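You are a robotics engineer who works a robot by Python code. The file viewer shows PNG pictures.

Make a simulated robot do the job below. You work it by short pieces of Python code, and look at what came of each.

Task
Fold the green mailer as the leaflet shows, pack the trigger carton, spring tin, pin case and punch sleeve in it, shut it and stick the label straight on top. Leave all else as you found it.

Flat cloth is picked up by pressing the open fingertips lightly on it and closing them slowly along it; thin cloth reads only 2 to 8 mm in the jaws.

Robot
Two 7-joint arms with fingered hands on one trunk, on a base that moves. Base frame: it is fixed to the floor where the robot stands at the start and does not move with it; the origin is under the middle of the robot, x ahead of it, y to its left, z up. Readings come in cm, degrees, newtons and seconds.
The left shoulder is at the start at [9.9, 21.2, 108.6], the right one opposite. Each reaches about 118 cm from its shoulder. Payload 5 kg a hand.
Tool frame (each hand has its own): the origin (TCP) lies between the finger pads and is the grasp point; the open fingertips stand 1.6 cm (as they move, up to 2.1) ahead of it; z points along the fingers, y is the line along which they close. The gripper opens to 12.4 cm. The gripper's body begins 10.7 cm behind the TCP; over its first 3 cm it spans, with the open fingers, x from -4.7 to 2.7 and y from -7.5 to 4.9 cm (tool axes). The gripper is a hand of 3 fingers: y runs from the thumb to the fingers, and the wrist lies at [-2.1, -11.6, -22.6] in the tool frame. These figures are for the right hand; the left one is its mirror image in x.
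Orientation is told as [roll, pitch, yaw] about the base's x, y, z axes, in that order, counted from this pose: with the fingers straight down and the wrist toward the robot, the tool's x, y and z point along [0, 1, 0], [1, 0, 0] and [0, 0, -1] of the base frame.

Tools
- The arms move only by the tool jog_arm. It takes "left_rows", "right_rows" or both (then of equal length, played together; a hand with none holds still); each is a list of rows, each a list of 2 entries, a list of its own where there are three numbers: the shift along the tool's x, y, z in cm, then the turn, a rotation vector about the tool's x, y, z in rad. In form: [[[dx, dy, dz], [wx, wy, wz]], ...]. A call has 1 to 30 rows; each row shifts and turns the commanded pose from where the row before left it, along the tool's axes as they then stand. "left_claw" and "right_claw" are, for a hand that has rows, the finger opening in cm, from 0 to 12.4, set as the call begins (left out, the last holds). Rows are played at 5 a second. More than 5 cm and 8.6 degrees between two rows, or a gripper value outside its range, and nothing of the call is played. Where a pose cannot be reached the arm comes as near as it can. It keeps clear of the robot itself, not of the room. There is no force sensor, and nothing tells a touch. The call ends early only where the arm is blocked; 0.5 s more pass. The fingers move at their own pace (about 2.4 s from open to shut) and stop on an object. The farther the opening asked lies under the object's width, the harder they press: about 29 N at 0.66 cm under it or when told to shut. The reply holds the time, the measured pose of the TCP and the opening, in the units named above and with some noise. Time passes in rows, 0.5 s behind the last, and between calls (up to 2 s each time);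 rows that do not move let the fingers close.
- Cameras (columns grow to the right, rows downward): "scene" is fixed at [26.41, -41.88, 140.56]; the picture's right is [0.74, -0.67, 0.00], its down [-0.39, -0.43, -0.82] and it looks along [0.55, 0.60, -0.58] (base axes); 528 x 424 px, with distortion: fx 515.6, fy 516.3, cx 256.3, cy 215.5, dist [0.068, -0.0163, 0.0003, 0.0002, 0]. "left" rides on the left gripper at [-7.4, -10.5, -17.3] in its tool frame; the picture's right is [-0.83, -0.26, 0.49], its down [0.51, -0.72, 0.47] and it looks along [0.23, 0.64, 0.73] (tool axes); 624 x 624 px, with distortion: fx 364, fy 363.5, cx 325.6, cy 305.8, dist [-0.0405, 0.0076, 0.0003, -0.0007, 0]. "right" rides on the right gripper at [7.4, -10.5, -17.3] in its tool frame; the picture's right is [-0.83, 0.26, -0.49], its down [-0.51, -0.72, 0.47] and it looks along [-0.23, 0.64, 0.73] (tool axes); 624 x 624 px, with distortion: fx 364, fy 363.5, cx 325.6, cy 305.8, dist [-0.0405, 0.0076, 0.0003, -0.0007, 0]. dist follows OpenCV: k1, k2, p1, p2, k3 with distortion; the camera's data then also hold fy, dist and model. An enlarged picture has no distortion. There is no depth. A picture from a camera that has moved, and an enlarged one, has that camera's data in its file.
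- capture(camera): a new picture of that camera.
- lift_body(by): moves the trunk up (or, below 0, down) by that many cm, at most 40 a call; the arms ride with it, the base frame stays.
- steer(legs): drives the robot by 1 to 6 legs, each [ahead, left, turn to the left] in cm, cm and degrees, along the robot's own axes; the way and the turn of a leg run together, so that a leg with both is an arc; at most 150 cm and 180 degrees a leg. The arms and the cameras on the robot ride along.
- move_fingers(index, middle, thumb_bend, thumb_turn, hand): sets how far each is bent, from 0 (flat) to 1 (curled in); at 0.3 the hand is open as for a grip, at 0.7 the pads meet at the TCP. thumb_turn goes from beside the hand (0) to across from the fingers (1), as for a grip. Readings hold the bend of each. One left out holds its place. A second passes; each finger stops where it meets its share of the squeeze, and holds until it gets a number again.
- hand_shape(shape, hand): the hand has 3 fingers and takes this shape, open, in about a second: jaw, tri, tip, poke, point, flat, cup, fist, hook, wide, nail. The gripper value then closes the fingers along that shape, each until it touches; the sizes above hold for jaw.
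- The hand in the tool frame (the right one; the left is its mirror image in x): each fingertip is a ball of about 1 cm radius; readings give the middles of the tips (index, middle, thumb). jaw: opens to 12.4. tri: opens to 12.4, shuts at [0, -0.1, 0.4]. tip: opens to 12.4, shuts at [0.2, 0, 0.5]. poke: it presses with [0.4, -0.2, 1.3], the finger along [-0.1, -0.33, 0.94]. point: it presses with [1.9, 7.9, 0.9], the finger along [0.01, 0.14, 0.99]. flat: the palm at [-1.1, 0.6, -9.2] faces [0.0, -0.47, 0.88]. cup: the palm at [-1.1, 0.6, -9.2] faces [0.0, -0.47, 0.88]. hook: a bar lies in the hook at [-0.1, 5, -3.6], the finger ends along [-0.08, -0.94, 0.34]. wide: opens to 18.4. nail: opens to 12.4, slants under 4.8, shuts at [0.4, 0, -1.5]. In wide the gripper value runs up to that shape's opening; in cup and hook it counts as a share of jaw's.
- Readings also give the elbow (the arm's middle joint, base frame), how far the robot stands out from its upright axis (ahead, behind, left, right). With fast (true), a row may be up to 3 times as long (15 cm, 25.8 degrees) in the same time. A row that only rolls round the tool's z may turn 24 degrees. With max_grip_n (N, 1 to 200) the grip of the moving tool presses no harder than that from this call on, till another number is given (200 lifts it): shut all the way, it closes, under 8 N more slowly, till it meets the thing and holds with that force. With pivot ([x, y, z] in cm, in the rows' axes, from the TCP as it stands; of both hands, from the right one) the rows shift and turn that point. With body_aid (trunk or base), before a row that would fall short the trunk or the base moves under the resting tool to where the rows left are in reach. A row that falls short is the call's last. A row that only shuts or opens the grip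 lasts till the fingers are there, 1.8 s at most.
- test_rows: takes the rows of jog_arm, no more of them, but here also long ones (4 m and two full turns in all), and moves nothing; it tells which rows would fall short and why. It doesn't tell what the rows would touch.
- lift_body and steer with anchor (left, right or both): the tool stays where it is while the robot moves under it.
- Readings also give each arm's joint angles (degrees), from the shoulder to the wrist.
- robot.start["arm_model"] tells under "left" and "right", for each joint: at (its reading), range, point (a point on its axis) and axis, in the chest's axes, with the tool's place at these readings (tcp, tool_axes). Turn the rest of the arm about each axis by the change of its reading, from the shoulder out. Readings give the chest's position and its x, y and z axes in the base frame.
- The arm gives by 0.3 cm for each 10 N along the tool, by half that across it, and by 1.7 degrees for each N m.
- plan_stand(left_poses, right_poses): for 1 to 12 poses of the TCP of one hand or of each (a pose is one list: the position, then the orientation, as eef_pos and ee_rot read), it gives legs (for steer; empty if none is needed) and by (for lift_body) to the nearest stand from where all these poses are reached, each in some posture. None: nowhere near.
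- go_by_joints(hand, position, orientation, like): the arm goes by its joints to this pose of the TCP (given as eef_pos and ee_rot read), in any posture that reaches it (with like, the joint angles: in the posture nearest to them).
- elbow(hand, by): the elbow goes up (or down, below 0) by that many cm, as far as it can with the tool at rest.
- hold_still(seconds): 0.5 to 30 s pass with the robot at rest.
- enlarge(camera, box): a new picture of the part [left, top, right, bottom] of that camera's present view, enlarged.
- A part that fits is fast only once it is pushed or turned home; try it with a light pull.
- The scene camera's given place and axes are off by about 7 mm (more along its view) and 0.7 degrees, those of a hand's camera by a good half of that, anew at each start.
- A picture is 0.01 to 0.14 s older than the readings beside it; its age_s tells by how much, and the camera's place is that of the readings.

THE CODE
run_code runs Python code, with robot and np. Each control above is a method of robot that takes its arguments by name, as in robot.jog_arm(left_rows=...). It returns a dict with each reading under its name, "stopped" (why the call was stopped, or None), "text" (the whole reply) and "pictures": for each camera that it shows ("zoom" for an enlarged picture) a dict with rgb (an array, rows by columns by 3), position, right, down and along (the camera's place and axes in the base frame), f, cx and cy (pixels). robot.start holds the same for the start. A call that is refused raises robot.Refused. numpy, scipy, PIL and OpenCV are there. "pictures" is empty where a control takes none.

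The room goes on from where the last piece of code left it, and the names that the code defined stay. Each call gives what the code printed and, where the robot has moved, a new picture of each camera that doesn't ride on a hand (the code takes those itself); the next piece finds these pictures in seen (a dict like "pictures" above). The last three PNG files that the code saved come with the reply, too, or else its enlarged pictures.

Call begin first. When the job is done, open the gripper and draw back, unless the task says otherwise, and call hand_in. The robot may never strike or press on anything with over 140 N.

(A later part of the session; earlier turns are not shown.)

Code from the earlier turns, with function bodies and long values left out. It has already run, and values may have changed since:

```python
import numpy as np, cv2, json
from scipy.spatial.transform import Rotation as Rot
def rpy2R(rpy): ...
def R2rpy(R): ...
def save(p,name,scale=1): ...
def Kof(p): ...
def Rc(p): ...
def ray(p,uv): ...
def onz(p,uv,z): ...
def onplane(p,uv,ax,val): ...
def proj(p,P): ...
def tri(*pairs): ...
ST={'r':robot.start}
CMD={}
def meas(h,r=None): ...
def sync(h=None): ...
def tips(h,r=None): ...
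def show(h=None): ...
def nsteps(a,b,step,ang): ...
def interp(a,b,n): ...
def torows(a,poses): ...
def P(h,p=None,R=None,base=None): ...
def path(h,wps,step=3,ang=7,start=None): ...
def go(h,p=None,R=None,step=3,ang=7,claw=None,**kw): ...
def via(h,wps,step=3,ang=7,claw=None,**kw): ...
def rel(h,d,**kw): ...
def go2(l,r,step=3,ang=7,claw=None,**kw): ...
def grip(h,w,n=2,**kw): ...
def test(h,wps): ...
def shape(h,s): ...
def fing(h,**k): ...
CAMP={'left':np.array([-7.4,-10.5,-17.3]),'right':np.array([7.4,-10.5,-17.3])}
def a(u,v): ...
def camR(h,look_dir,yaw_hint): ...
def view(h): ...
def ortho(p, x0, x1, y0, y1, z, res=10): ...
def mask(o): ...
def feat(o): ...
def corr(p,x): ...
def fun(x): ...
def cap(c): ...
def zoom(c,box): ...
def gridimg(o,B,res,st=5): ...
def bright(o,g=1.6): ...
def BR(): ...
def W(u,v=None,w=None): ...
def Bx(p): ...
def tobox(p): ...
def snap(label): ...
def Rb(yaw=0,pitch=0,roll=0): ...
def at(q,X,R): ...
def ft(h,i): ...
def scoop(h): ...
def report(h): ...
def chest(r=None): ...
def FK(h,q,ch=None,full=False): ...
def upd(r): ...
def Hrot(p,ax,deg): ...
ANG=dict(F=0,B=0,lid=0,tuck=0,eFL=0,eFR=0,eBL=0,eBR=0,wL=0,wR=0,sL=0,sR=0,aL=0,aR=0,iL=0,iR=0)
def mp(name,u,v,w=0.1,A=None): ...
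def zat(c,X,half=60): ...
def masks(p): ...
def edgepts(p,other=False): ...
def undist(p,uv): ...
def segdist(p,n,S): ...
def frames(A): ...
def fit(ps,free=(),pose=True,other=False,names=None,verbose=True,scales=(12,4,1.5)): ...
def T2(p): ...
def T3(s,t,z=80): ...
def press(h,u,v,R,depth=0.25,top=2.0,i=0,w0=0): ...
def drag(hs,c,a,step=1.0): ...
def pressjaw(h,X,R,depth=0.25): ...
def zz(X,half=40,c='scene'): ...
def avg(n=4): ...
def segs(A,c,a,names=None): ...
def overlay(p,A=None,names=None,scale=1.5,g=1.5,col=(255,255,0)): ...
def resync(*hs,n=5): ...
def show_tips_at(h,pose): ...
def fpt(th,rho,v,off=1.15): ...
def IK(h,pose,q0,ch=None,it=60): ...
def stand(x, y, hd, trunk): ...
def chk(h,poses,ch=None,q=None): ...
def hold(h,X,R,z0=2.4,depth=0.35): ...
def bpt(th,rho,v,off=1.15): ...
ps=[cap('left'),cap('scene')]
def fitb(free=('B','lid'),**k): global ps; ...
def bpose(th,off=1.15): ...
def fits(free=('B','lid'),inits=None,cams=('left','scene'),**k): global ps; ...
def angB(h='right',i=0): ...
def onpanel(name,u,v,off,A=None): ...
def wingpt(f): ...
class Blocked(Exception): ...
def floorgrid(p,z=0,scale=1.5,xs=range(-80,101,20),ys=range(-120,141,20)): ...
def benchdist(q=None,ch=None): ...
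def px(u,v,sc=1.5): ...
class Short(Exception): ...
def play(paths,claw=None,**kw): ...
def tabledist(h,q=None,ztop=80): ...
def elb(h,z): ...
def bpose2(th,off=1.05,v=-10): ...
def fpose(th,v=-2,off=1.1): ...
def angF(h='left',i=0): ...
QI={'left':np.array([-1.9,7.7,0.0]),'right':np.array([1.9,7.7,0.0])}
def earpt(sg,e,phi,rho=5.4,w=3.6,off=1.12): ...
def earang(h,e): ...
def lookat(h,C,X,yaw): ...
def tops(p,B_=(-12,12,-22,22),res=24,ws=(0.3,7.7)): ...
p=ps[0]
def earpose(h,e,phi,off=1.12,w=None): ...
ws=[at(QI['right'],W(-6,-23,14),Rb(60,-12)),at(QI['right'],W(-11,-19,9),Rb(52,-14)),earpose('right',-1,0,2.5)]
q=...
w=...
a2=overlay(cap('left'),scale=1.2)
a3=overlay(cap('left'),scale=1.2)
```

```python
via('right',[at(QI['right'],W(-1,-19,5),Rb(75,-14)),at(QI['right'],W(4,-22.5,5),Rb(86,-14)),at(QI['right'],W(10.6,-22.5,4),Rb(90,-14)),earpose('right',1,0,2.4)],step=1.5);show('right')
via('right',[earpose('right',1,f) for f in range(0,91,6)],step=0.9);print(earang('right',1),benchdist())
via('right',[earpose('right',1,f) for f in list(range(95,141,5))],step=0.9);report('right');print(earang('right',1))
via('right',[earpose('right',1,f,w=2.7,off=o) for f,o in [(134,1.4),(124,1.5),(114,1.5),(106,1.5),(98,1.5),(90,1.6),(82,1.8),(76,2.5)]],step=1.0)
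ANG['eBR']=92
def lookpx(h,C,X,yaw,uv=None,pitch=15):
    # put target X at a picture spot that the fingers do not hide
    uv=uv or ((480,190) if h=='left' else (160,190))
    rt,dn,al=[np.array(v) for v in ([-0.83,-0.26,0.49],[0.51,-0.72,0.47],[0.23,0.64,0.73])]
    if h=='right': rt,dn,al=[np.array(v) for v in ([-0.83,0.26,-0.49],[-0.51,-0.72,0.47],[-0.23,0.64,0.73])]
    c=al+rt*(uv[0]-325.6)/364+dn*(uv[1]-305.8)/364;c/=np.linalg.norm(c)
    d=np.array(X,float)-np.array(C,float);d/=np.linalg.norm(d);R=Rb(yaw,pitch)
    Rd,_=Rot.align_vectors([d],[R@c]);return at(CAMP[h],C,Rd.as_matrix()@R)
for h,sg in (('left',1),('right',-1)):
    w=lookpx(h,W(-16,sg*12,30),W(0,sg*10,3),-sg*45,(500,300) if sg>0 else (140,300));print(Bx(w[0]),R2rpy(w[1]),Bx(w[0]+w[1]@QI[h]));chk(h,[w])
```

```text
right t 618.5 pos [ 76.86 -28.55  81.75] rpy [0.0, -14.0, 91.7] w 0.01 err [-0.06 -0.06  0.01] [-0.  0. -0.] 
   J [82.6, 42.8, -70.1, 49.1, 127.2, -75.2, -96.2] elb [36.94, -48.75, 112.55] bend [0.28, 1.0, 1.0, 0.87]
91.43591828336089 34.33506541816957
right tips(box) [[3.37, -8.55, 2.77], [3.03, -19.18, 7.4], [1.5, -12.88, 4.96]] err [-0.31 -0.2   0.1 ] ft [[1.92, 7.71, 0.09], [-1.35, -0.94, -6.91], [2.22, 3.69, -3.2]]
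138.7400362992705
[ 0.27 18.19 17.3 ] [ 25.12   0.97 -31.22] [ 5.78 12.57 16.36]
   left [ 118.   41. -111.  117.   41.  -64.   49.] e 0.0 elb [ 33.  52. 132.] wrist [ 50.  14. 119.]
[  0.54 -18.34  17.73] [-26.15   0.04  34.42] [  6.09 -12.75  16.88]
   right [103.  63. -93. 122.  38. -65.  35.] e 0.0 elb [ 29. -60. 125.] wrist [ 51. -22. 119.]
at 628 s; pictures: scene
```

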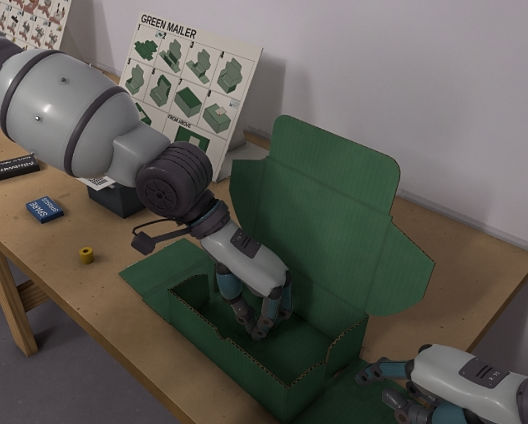

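```python
go2((CMD['left'][0]+[0,0,13],None),(CMD['right'][0]+[0,-2,12],None))
def looks(ul=-18):
    wl=lookpx('left',W(ul,12,31),W(0,10,3),-45,(500,300));wr=lookpx('right',W(ul,-12,31),W(0,-10,3),45,(140,300))
    go2(wl,wr)
looks();show()
fits(('F','B','lid'),cams=('left','right','scene'),other=True)
zl=zat('left',W(0,12,4),130);zr=zat('right',W(0,-12,4),130)
save(np.hstack([overlay(zl,g=2,scale=1.2),overlay(zr,g=2,scale=1.2)]),'c.png')
save(np.hstack(tops(zl,(-11,11,7,17),36,(0.3,7.4))+tops(zr,(-11,11,-17,-7),36,(0.3,7.4))),'d.png')
```

```text
left t 632.0 pos [61.81 14.51 99.  ] rpy [26.3, -0.9, -31.0] w 0.0 err [-0.   -0.04  0.11] [-0.  -0.2 -0.2] 
   J [119.6, 42.4, -111.4, 121.7, 38.5, -66.2, 51.5] elb [32.06, 53.13, 133.31] bend [0.71, 0.72, 0.73, 1.0]
right t 632.0 pos [ 63.13 -22.5   99.44] rpy [-27.4, -1.6, 34.0] w 11.91 err [-0.04 -0.31  0.11] [-0.2  0.  -0. ] 
   J [91.8, 64.2, -79.4, 126.5, 35.2, -70.3, 31.9] elb [27.73, -61.33, 121.71] bend [0.28, 1.0, 1.0, 0.87]
fits c [63.65 -3.68 80.  ] a 2.13 {'F': 87.8, 'B': 81.7, 'lid': -2.3} score 5.48
at 632 s; pictures: scene, c.png, d.png
```

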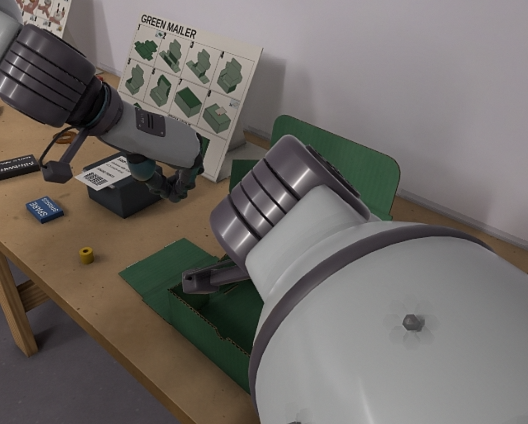

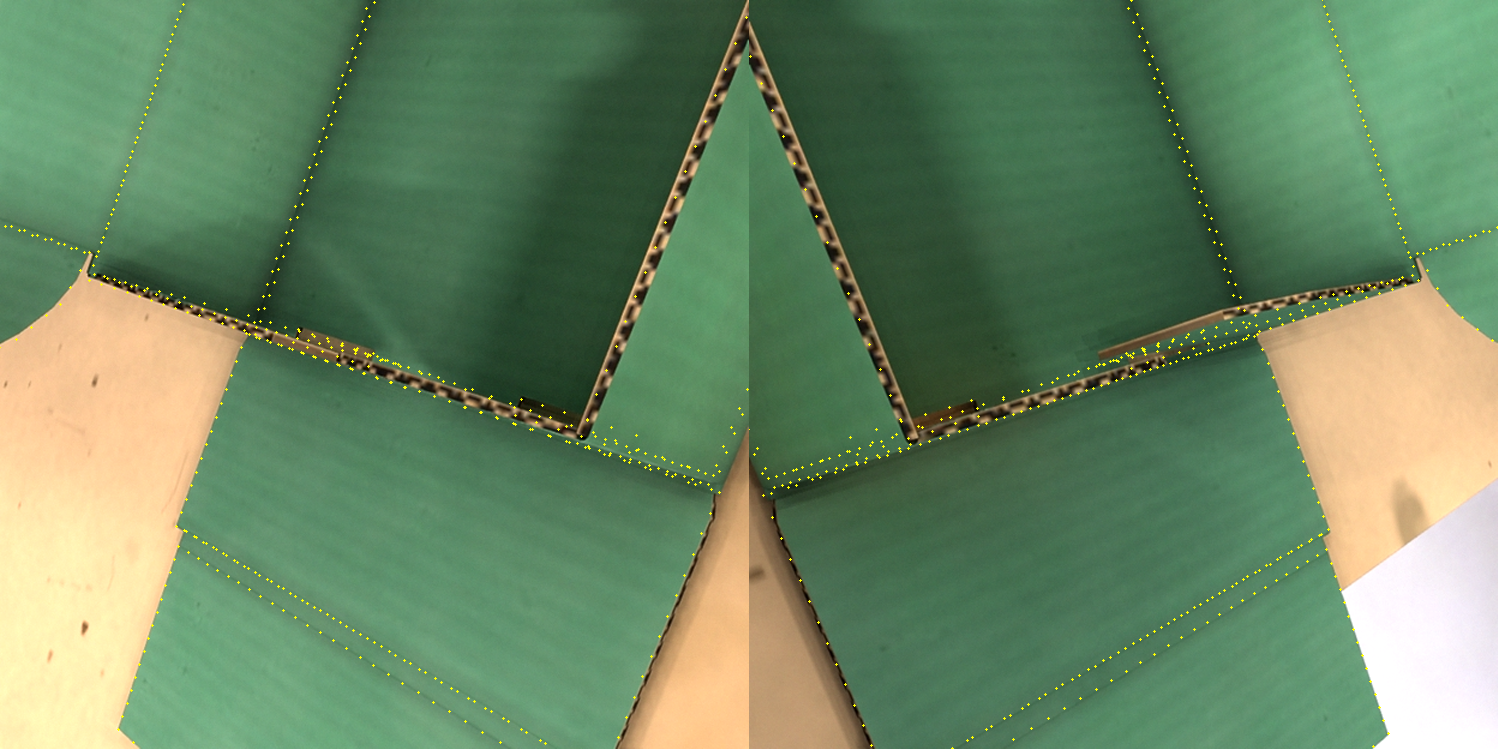

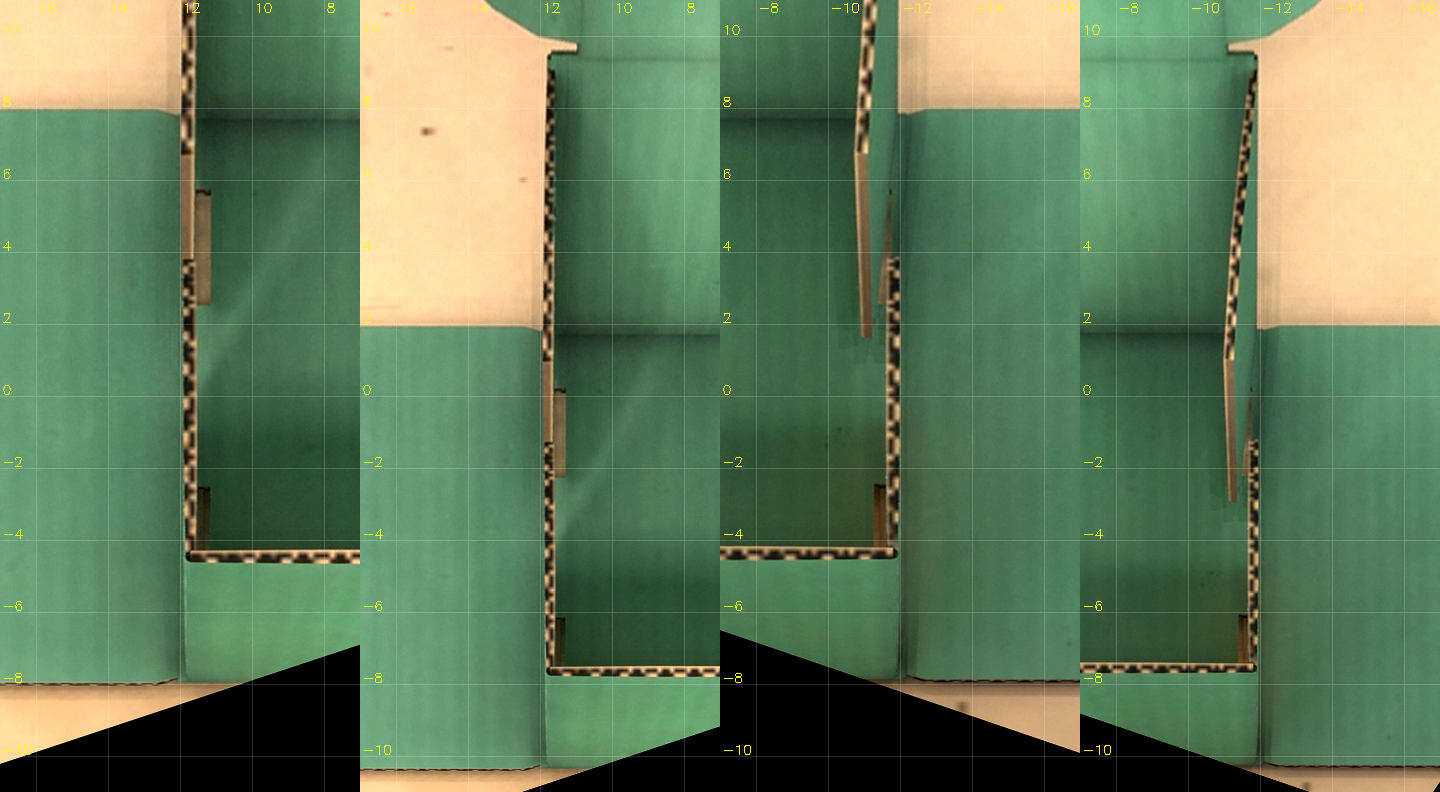

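```python
ANG.update(F=89,B=82,lid=-2.3,eFL=90.5,eBL=90,eFR=90.5,eBR=96)
go2((W(0,4,15),Rb(-65,-2)),at(QI['right'],W(-2,-14,15),Rb(70,5)))
hold('left',W(0,4,0),Rb(-65,-2),z0=2.3,depth=0.55);show()
RE=Rb(75,10);qi=QI['right']
via('right',[at(qi,W(2.2,-9.2,12),RE),at(qi,W(2.2,-9.2,5.6),RE)],step=2)
via('right',[at(qi,W(2.2,-10.85,5.6),RE)],step=0.5);report('right')
via('right',[at(qi,W(2.2,-9.4,5.6),RE),at(qi,W(2.2,-9.4,12),RE)],step=1.5)
w=lookpx('right',W(-18,-12,31),W(0,-10,3),45,(140,300));go('right',*w)
zr=zat('right',W(0,-12,4),130);save(np.hstack(tops(zr,(-11,11,-17,-7),36,(0.3,7.4))),'d.png')
def sidept(sg,s_,a_,i_,d,off=1.12,u=0):
    n='L' if sg>0 else 'R';return W(mp('i'+n,u,sg*(20.6+d),0.15-off,{'s'+n:s_,'a'+n:a_,'i'+n:i_}))
def cfg(t):
    return (np.interp(t,[0,1,1.4,2],[0,90,88,80]),np.interp(t,[0,0.2,1,2],[0,5,12,62]),np.interp(t,[0,0.2,1,2],[0,4,11,58]))
def sidepose(h,t,off=1.12):
    sg=1 if h=='left' else -1;c=cfg(t)
    return at(QI[h],sidept(sg,*c,np.interp(t,[0,0.3,0.6],[6.0,6.0,5.3]),off),Rb(-sg*78,np.interp(t,[0,0.5,1,2],[-45,-42,-35,-12])))
chk('right',[sidepose('right',t) for t in (0,0.5,1,1.5,2)]);print(T2(sidept(-1,0,0,0,6)))
```

```text
left hold at 1.3 e 0.59
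left tips(box) [[-0.34, 3.22, 1.52], [1.44, 4.43, 1.58], [0.02, 4.56, 1.65]] err [ 0.05 -0.02  0.59] ft [[-0.67, 0.51, 0.39], [1.46, 0.17, 0.32], [0.22, -0.55, 0.22]]
left t 639.7 pos [63.55  0.29 81.89] rpy [0.0, -2.0, -62.8] w 0.0 err [ 0.05 -0.02  0.59] [-0.   0.   0.1] 
   J [105.7, 30.5, -113.1, 94.4, 83.6, -25.3, -2.4] elb [37.72, 45.47, 123.52] bend [0.71, 0.72, 0.73, 1.0]
right t 639.7 pos [ 61.53 -25.72  95.71] rpy [0.0, 5.2, 72.3] w 11.91 err [-0.1  -0.09  0.04] [-0.2  0.1  0.2] 
   J [93.5, 67.1, -79.4, 104.8, 99.4, -58.7, -35.5] elb [25.75, -62.43, 123.03] bend [0.28, 1.0, 1.0, 0.87]
right tips(box) [[2.02, -10.85, 5.61], [3.22, -18.9, 13.92], [0.79, -14.18, 9.49]] err [-0.24 -0.14  0.02] ft [[1.89, 7.84, 0.01], [-1.35, -0.94, -6.91], [2.22, 3.69, -3.2]]
   right [  84.   51. -116.   47.   22.   80.   44.] e 0.0 elb [ 32. -54. 112.] wrist [ 64. -60.  81.]
   right [ 100.   62. -119.   72.   15.   64.   51.] e 0.0 elb [ 29. -60. 122.] wrist [ 63. -55.  94.]
   right [ 110.   61. -122.   88.    8.   45.   59.] e 0.0 elb [ 30. -60. 126.] wrist [ 63. -43. 101.]
   right [ 118.   57. -130.   93.   -1.   35.   70.] e 0.0 elb [ 33. -58. 130.] wrist [ 63. -38. 105.]
   right [ 125.   51. -140.   94.   -8.   29.   79.] e 0.0 elb [ 36. -55. 134.] wrist [ 64. -35. 106.]
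[ 62.25 -34.92]
at 647 s; pictures: scene, d.png
```

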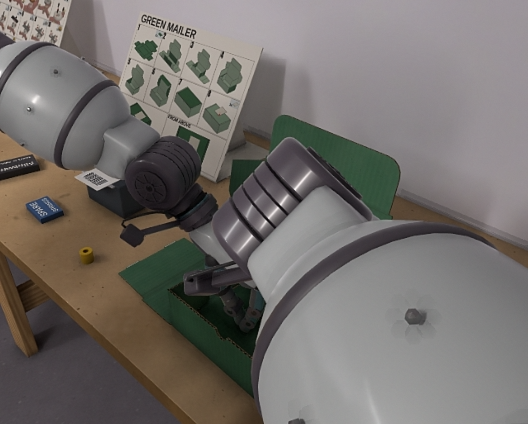

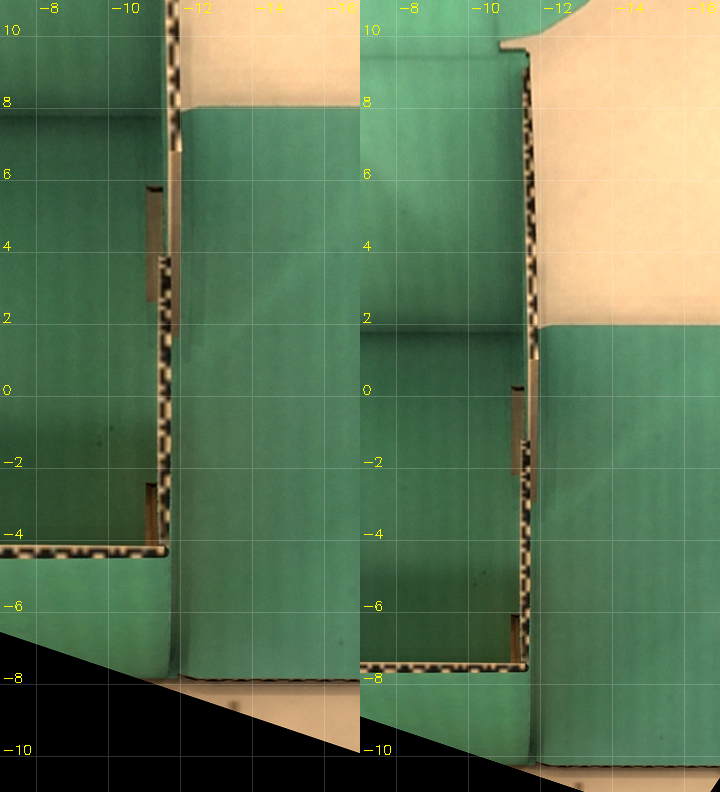

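```python
ANG['eBR']=88.5
go('right',*at(qi,W(-1,-30,14),Rb(72,-15)));elb('right',108)
R0p=sidepose('right',0)[1]
via('right',[at(qi,W(0,-32,5),Rb(76,-35)),at(qi,W(0,-31.5,-2.4),R0p),at(qi,W(0,-26.6,-2.4),R0p)],step=2);show('right');report('right');print(benchdist())
via('right',[sidepose('right',t) for t in np.arange(0,0.51,0.04)],step=1.0);report('right');report('left')
ANG.update(dict(zip(('sR','aR','iR'),cfg(0.48))));a1=overlay(cap('left'),scale=1.2)
via('right',[sidepose('right',t) for t in np.arange(0.52,1.01,0.04)],step=1.0);report('right');report('left');show('right')
ANG.update(dict(zip(('sR','aR','iR'),cfg(1))));a2=overlay(cap('left'),scale=1.2)
save(np.hstack([a1,a2]),'c.png');save(overlay(cap('right')),'d.png')
```

```text
right elbow [16.85, -61.76, 108.36] [43.4, 61.0, -15.9, 85.4, 110.7, -74.5, -70.1]
right t 654.5 pos [ 65.51 -35.98  72.18] rpy [-0.1, -44.8, 80.1] w 11.91 err [-0.07 -0.02  0.02] [-0.2 -0.  -0.1] 
   J [48.6, 36.5, -13.2, 42.6, 121.5, -91.5, -108.6] elb [24.26, -47.78, 96.33] bend [0.28, 1.0, 1.0, 0.87]
right tips(box) [[-0.03, -26.5, -2.31], [0.81, -38.04, -3.58], [-1.45, -31.52, -2.95]] err [-0.07 -0.02  0.02] ft [[1.89, 7.84, 0.01], [-1.35, -0.94, -6.91], [2.22, 3.69, -3.2]]
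22.76977967767016
right tips(box) [[0.15, -22.09, 10.36], [1.02, -33.67, 9.57], [-1.25, -27.14, 9.94]] err [ 0.13 -0.    0.08] ft [[1.89, 7.84, 0.01], [-1.35, -0.94, -6.91], [2.22, 3.69, -3.2]]
left tips(box) [[-0.42, 3.15, 1.44], [1.36, 4.36, 1.5], [-0.07, 4.49, 1.57]] err [-0.03 -0.09  0.51] ft [[-0.67, 0.51, 0.39], [1.46, 0.17, 0.32], [0.22, -0.55, 0.22]]
right tips(box) [[-0.03, -10.72, 14.23], [0.86, -22.31, 14.86], [-1.43, -15.79, 14.47]] err [-0.03 -0.01  0.1 ] ft [[1.89, 7.84, 0.01], [-1.35, -0.94, -6.91], [2.22, 3.69, -3.2]]
left tips(box) [[-0.42, 3.14, 1.44], [1.36, 4.35, 1.5], [-0.07, 4.48, 1.57]] err [-0.03 -0.1   0.51] ft [[-0.67, 0.51, 0.39], [1.46, 0.17, 0.32], [0.22, -0.55, 0.22]]
right t 662.5 pos [ 64.82 -21.05  89.74] rpy [-0.2, -35.1, 80.5] w 0.0 err [-0.03 -0.01  0.1 ] [ 0.1 -0.2  0.3] 
   J [43.2, 44.0, -16.7, 87.8, 114.2, -69.0, -74.0] elb [19.85, -52.95, 97.8] bend [0.28, 1.0, 1.0, 0.87]
at 662 s; pictures: scene, c.png, d.png
```

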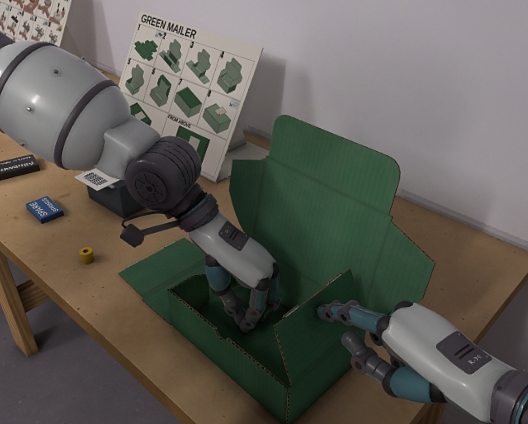

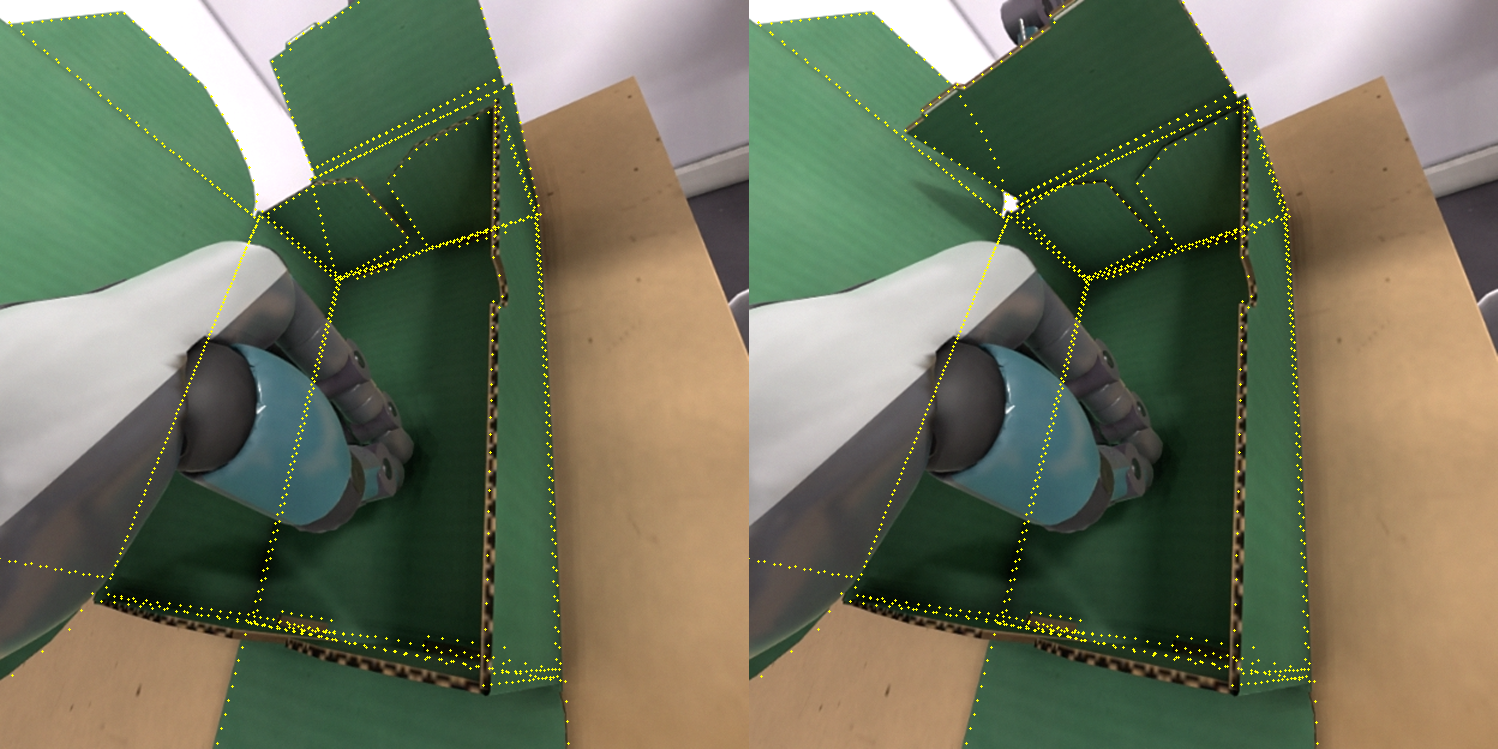

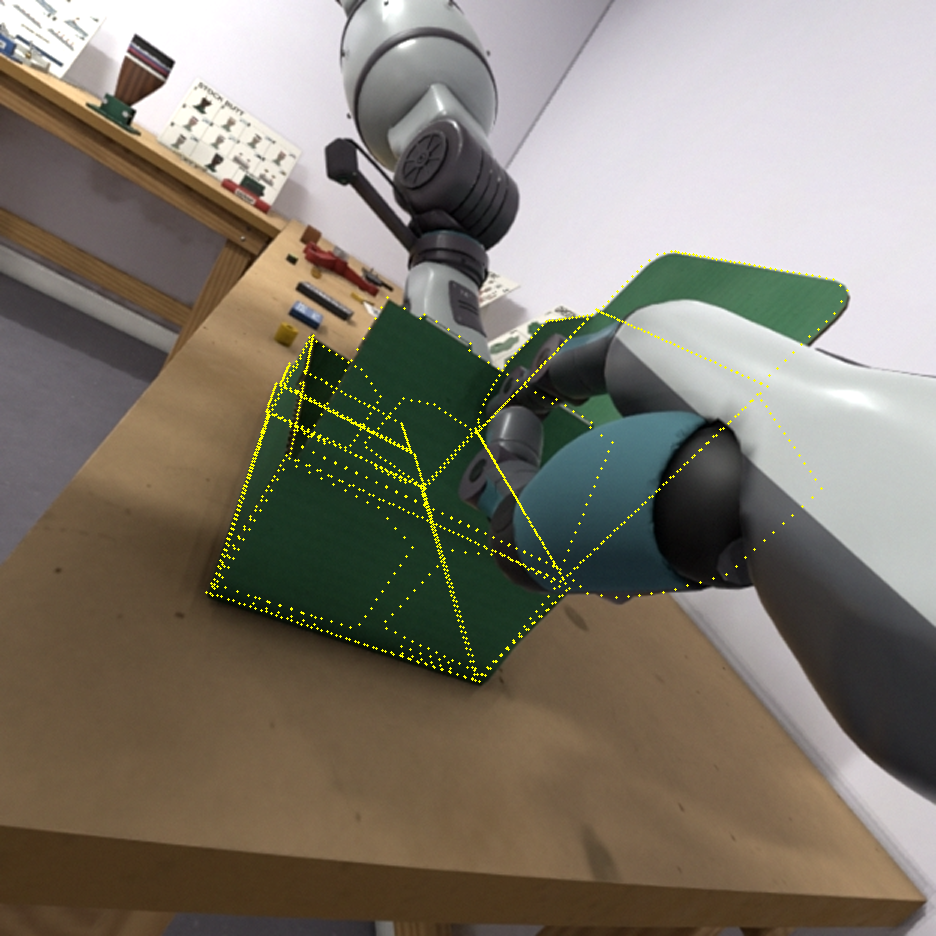

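```python
ims=[];ims2=[]
for t0,t1 in ((1.05,1.5),(1.55,1.8),(1.85,2.0)):
    via('right',[sidepose('right',t) for t in np.arange(t0,t1+0.01,0.05)],step=0.8);report('right')
    ANG.update(dict(zip(('sR','aR','iR'),cfg(t1))));ims.append(overlay(cap('left'),names=['sR','aR','iR','F','base'],scale=1));ims2.append(overlay(zat('scene',W(0,-10,6),110),names=['sR','aR','iR','F','base'],scale=1.1))
report('left');show('right')
save(np.hstack(ims),'c.png');save(np.hstack(ims2),'d.png')
```

```text
right tips(box) [[0.03, -7.62, 11.79], [0.97, -18.89, 14.54], [-1.34, -12.53, 13.04]] err [-0.01 -0.12  0.04] ft [[1.89, 7.84, 0.01], [-1.35, -0.94, -6.91], [2.22, 3.69, -3.2]]
right tips(box) [[-0.06, -7.34, 9.47], [0.95, -18.0, 13.58], [-1.39, -11.87, 11.36]] err [-0.08 -0.07  0.12] ft [[1.87, 7.65, -0.03], [-1.35, -0.94, -6.91], [2.22, 3.69, -3.2]]
right tips(box) [[-0.01, -7.45, 7.75], [1.06, -17.95, 12.61], [-1.32, -12.0, 9.98]] err [-0.06 -0.06  0.04] ft [[1.89, 7.83, -0.02], [-1.35, -0.94, -6.91], [2.22, 3.69, -3.2]]
left tips(box) [[-0.43, 3.15, 1.44], [1.35, 4.36, 1.5], [-0.08, 4.49, 1.57]] err [-0.04 -0.09  0.51] ft [[-0.67, 0.51, 0.39], [1.46, 0.17, 0.32], [0.22, -0.55, 0.22]]
right t 667.9 pos [ 64.45 -18.99  86.06] rpy [0.1, -12.3, 80.0] w 0.0 err [-0.06 -0.06  0.04] [ 0.3  0.  -0.1] 
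   J [51.5, 46.7, -30.4, 93.4, 93.4, -68.3, -56.7] elb [23.62, -53.49, 101.38] bend [0.28, 1.0, 1.0, 0.87]
at 668 s; pictures: scene, c.png, d.png
```

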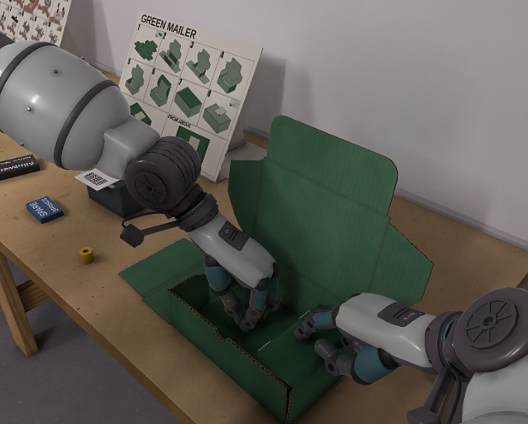

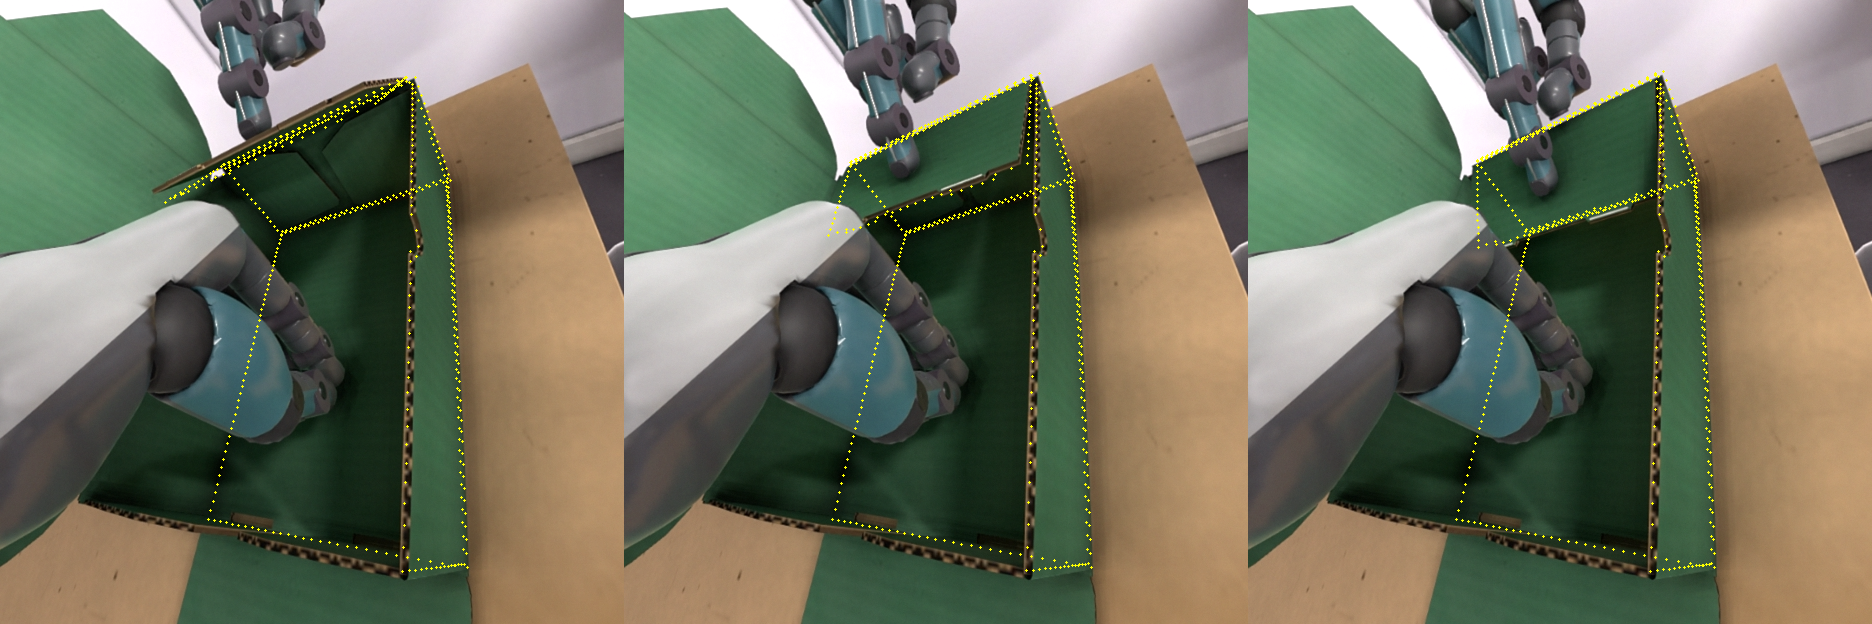

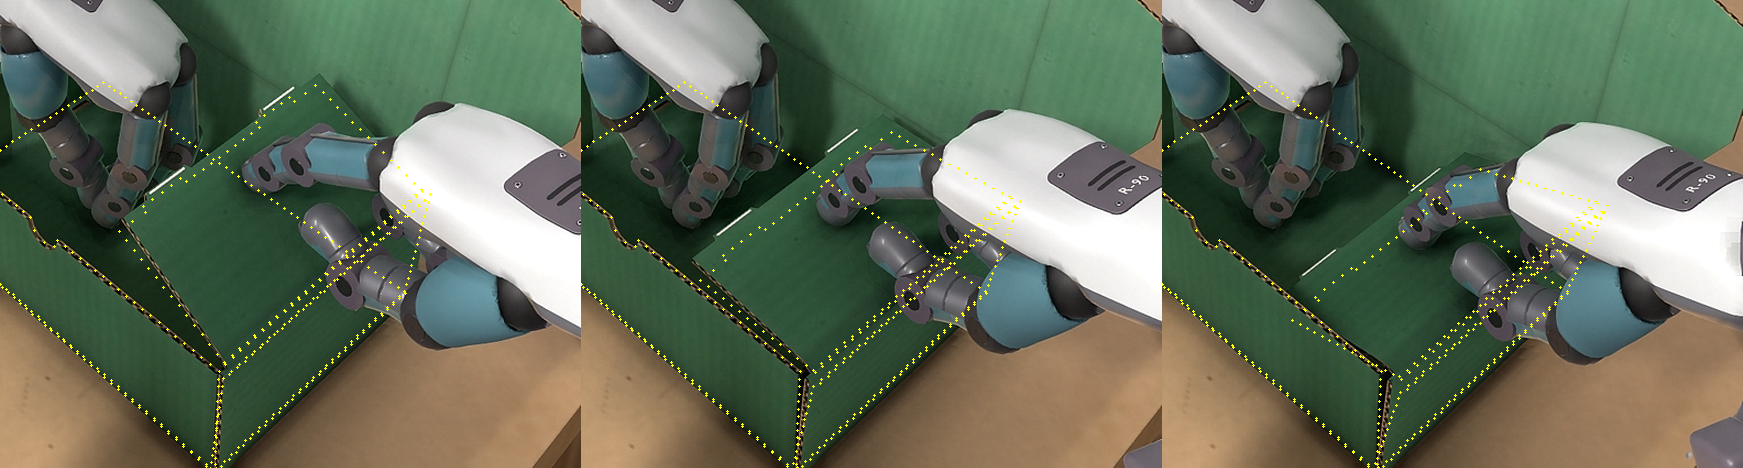

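```python
via('right',[at(qi,W(0,-7.3,11),Rb(78,-14)),at(qi,W(0,-9,15),Rb(78,-20)),at(qi,W(0,-14,19.5),Rb(78,-25)),at(qi,W(0,-20,22),Rb(78,-25))],step=1.5)
shape('right','jaw');grip('right',12,4)
ANG.update(sR=60,aR=36,iR=34)
fits(('sR','aR','iR'),[{},dict(sR=70,aR=40,iR=40)],cams=('left','right','scene'),other=True)
save(np.hstack([overlay(ps[0],scale=1.2),overlay(ps[1],scale=1.2)]),'c.png');save(overlay(zat('scene',W(0,-12,6),110),scale=1.6),'d.png')
print(ST['r']['right_fingertips'])
```

```text
fits c [63.48 -3.52 80.  ] a 2.03 {'sR': 61.8, 'aR': 43.0, 'iR': 19.2} score 6.31
[[0.85, 6.83, 0.46], [-1.61, 6.98, 0.54], [0.01, -7.12, 0.18]]
at 674 s; pictures: scene, c.png, d.png
```

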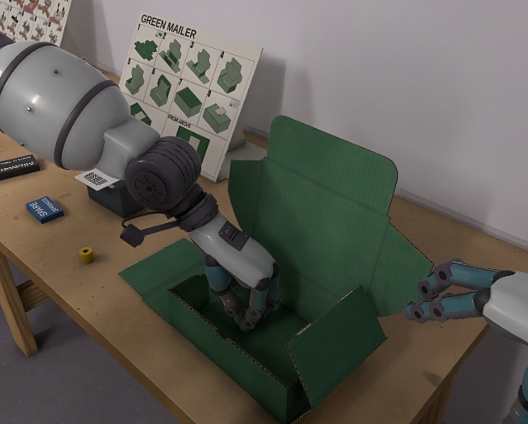

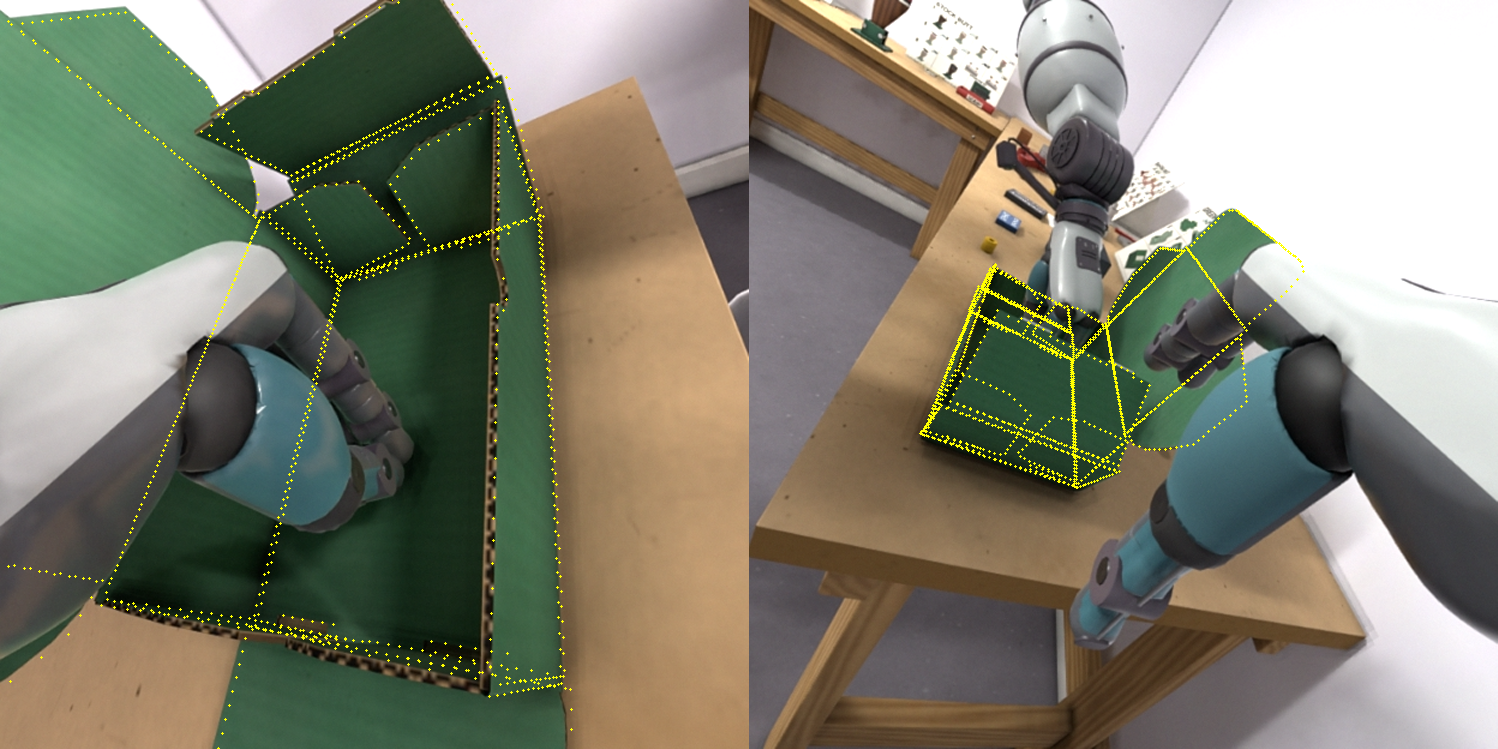

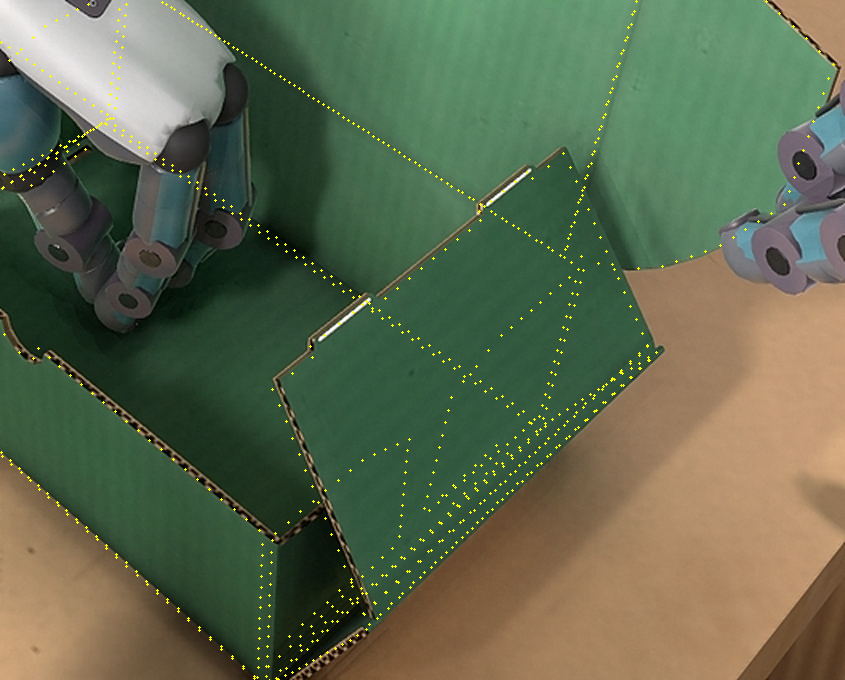

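```python
def rollstep(h,dl,yw=86):
    sg=1 if h=='left' else -1
    d=np.interp(dl,[-30,30,60,90],[6.0,5.6,5.2,4.4]);wT=np.interp(dl,[-30,30,90],[5.7,5.3,3.9]);x=np.radians(dl)
    Fp=np.array([11.55,8.1])+d*np.array([-np.cos(x),-np.sin(x)])+1.12*np.array([-np.sin(x),np.cos(x)])
    Tp=np.array([13.25,wT]);D=Fp-Tp;g=np.linalg.norm(D)-2;p=np.degrees(np.arctan2(-D[1],-D[0]))
    R=Rb(-sg*yw,min(p,6));return at([0,-(g/2+1),0.33],W(0,sg*Tp[0],Tp[1]),R),g,p
def thumbpose(h,s_,p=-50,off=1.15,g=12.4,yw=86):
    sg=1 if h=='left' else -1;x=np.radians(s_)
    return at([0,-(g/2+1),0.2],W(0,sg*(12+5.6*np.cos(x)+off*np.sin(x)),0.15+5.6*np.sin(x)-off*np.cos(x)),Rb(-sg*yw,p))
for dl in (-30,0,30,60,75,90): w,g,p=rollstep('right',dl);print(dl,round(g,1),round(p),Bx(w[0]))
grip('right',12.4,2)
w=thumbpose('right',58,off=1.8)
chk('right',[(w[0]-w[1][:,2]*6,w[1]),w,thumbpose('right',88)]+[rollstep('right',dl)[0] for dl in (0,45,90)])
via('right',[(w[0]-w[1][:,2]*6,w[1]),w],step=2);report('right');print(benchdist(),tabledist('right'))
via('right',[thumbpose('right',s_) for s_ in range(62,87,4)]+[thumbpose('right',87.5)],step=0.7);report('right')
ANG.update(sR=88)
save(overlay(cap('left')),'c.png');save(overlay(zat('scene',W(0,-12,6),110),scale=1.6),'d.png')
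```

```text
-30 7.0 -45 [  0.2  -10.32   9.12]
0 6.4 -26 [ 0.25 -9.66  7.66]
30 5.2 -8 [ 0.24 -9.75  6.11]
60 3.3 5 [  0.19 -10.59   4.71]
75 2.1 7 [  0.14 -11.2    4.37]
90 0.8 4 [  0.1  -11.82   4.13]
   right [ 45.  40. -14.  81. 127. -79. -82.] e 0.0 elb [ 21. -50.  96.] wrist [ 65. -45.  99.]
   right [ 44.  36. -16.  80. 125. -76. -84.] e 0.0 elb [ 22. -47.  94.] wrist [ 66. -40.  95.]
   right [ 45.  35. -17.  83. 123. -73. -82.] e 0.0 elb [ 22. -47.  94.] wrist [ 65. -37.  97.]
   right [ 51.  41. -29.  89. 106. -70. -69.] e 0.0 elb [ 25. -50.  99.] wrist [ 66. -34. 103.]
   right [ 62.  43. -43.  94.  85. -74. -52.] e 0.0 elb [ 29. -50. 103.] wrist [ 66. -26. 108.]
   right [ 63.  44. -45.  93.  82. -76. -51.] e 0.0 elb [ 30. -51. 104.] wrist [ 66. -25. 107.]
right tips(box) [[-0.28, -7.33, 14.79], [2.27, -7.19, 14.83], [-0.04, -16.62, 3.89]] err [-0.01 -0.11  0.03] ft [[0.92, 7.02, 0.35], [-1.62, 7.25, 0.57], [0.02, -7.28, 0.22]]
20.15421324084771 20.921180975808067
right tips(box) [[-0.3, -4.3, 16.48], [2.26, -4.17, 16.52], [-0.05, -13.58, 5.64]] err [-0.03 -0.21 -0.01] ft [[0.92, 7.02, 0.35], [-1.62, 7.25, 0.57], [0.01, -7.22, 0.25]]
at 685 s; pictures: scene, c.png, d.png
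```

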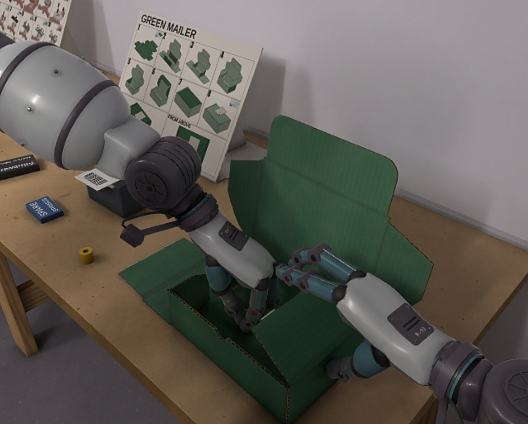

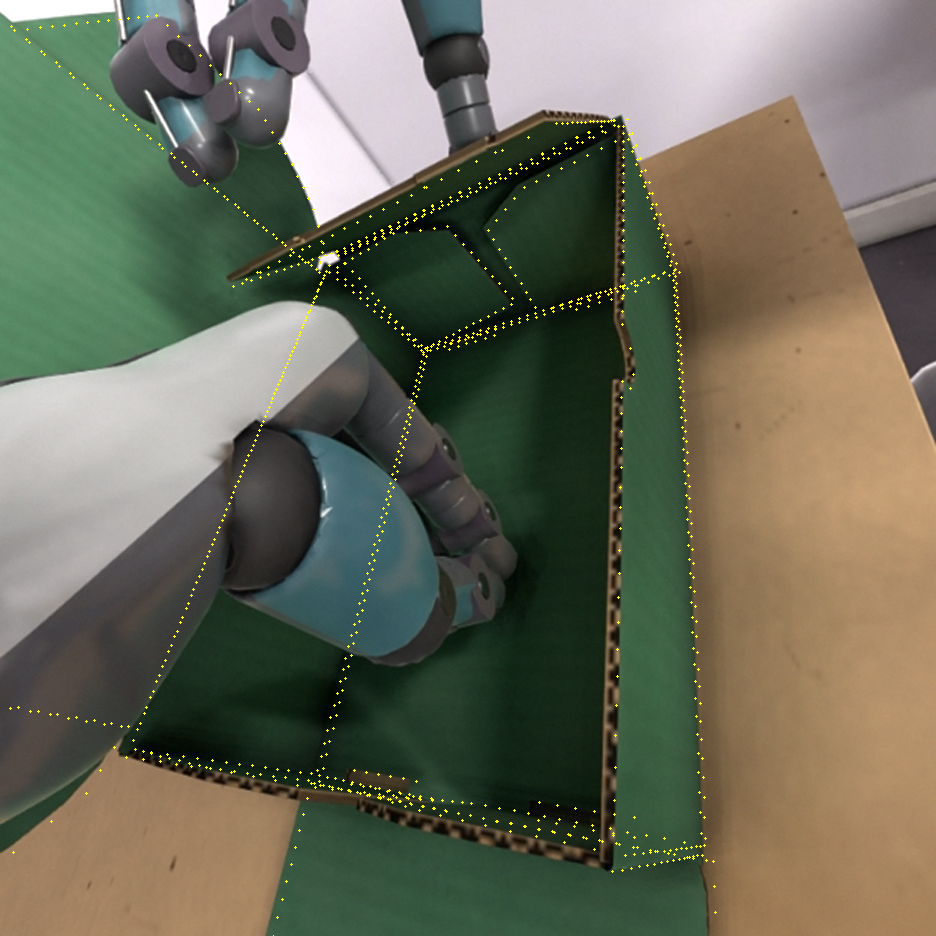

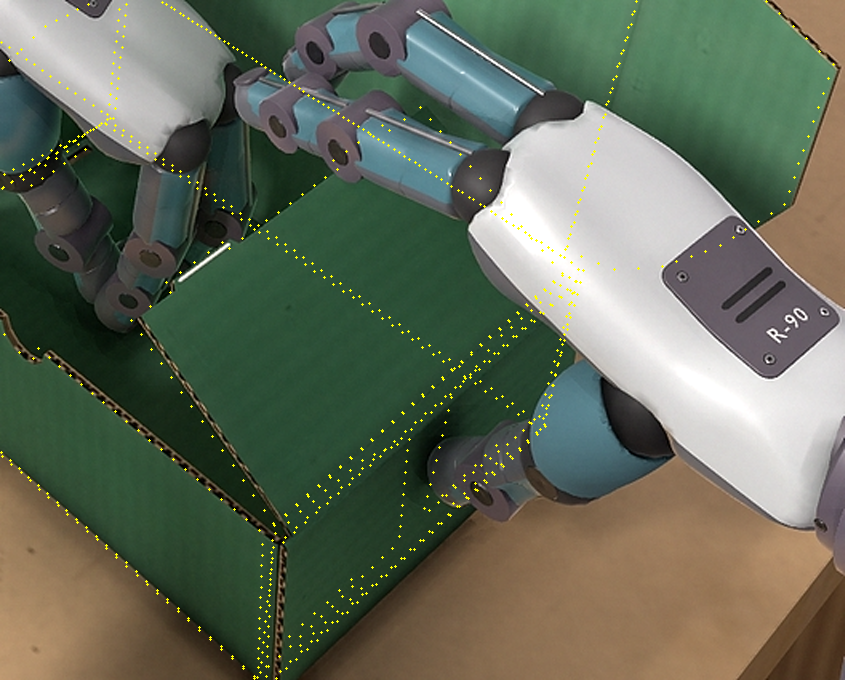

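```python
def stepclose(h,w,g):
    go(h,*w,step=0.7,ang=5)
    if abs(g-GC[h])>=0.3: grip(h,float(max(g,0)),1);GC[h]=g
GC={'right':12.4,'left':12.4}
for g in (11,9.7,8.4): stepclose('right',thumbpose('right',87.5,p=-48,g=g),g)
ims=[];ims2=[]
def shot(h):
    o='left' if h=='right' else 'right';sg=1 if h=='left' else -1
    ims.append(bright(cap(o)['rgb'],1.8));ims2.append(bright(zat('scene',W(0,sg*10,6),90)['rgb'],1.6))
for dl in (-30,-15,0,12,24,36,48,60):
    w,g,p=rollstep('right',dl);stepclose('right',w,g);print(dl,round(g,1),ST['r']['right_gripper_width'],Bx(tips('right')).round(2).tolist())
    if dl in (0,36,60): shot('right')
report('left')
save(np.hstack(ims),'c.png');save(np.hstack(ims2),'d.png')
```

```text
-30 7.0 7.66 [[-0.22, -6.87, 12.04], [2.08, -7.09, 12.02], [0.06, -13.67, 5.22]]
-15 6.8 4.86 [[-0.24, -7.06, 10.11], [2.11, -7.41, 9.92], [0.11, -12.8, 6.27]]
0 6.4 6.27 [[-0.21, -5.75, 9.03], [2.01, -5.8, 9.25], [-0.01, -13.26, 5.48]]
12 6.0 5.9 [[-0.33, -5.76, 7.77], [2.05, -5.76, 7.94], [-0.02, -13.13, 5.41]]
24 5.5 5.45 [[-0.27, -5.98, 6.53], [2.16, -6.06, 6.63], [0.01, -13.32, 5.19]]
36 4.9 4.86 [[-0.3, -6.47, 5.49], [2.2, -6.55, 5.49], [0.09, -13.4, 4.96]]
48 4.1 4.09 [[-0.33, -7.26, 4.63], [1.95, -7.15, 4.64], [0.06, -12.86, 4.82]]
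60 3.3 3.28 [[-0.4, -8.14, 4.21], [1.86, -8.1, 4.19], [-0.06, -12.89, 4.69]]
left tips(box) [[-0.48, 3.04, 1.4], [1.53, 4.22, 1.49], [0.1, 4.35, 1.56]] err [-0.02 -0.06  0.5 ] ft [[-0.86, 0.38, 0.41], [1.46, 0.17, 0.32], [0.22, -0.55, 0.22]]
at 707 s; pictures: scene, c.png, d.png
```

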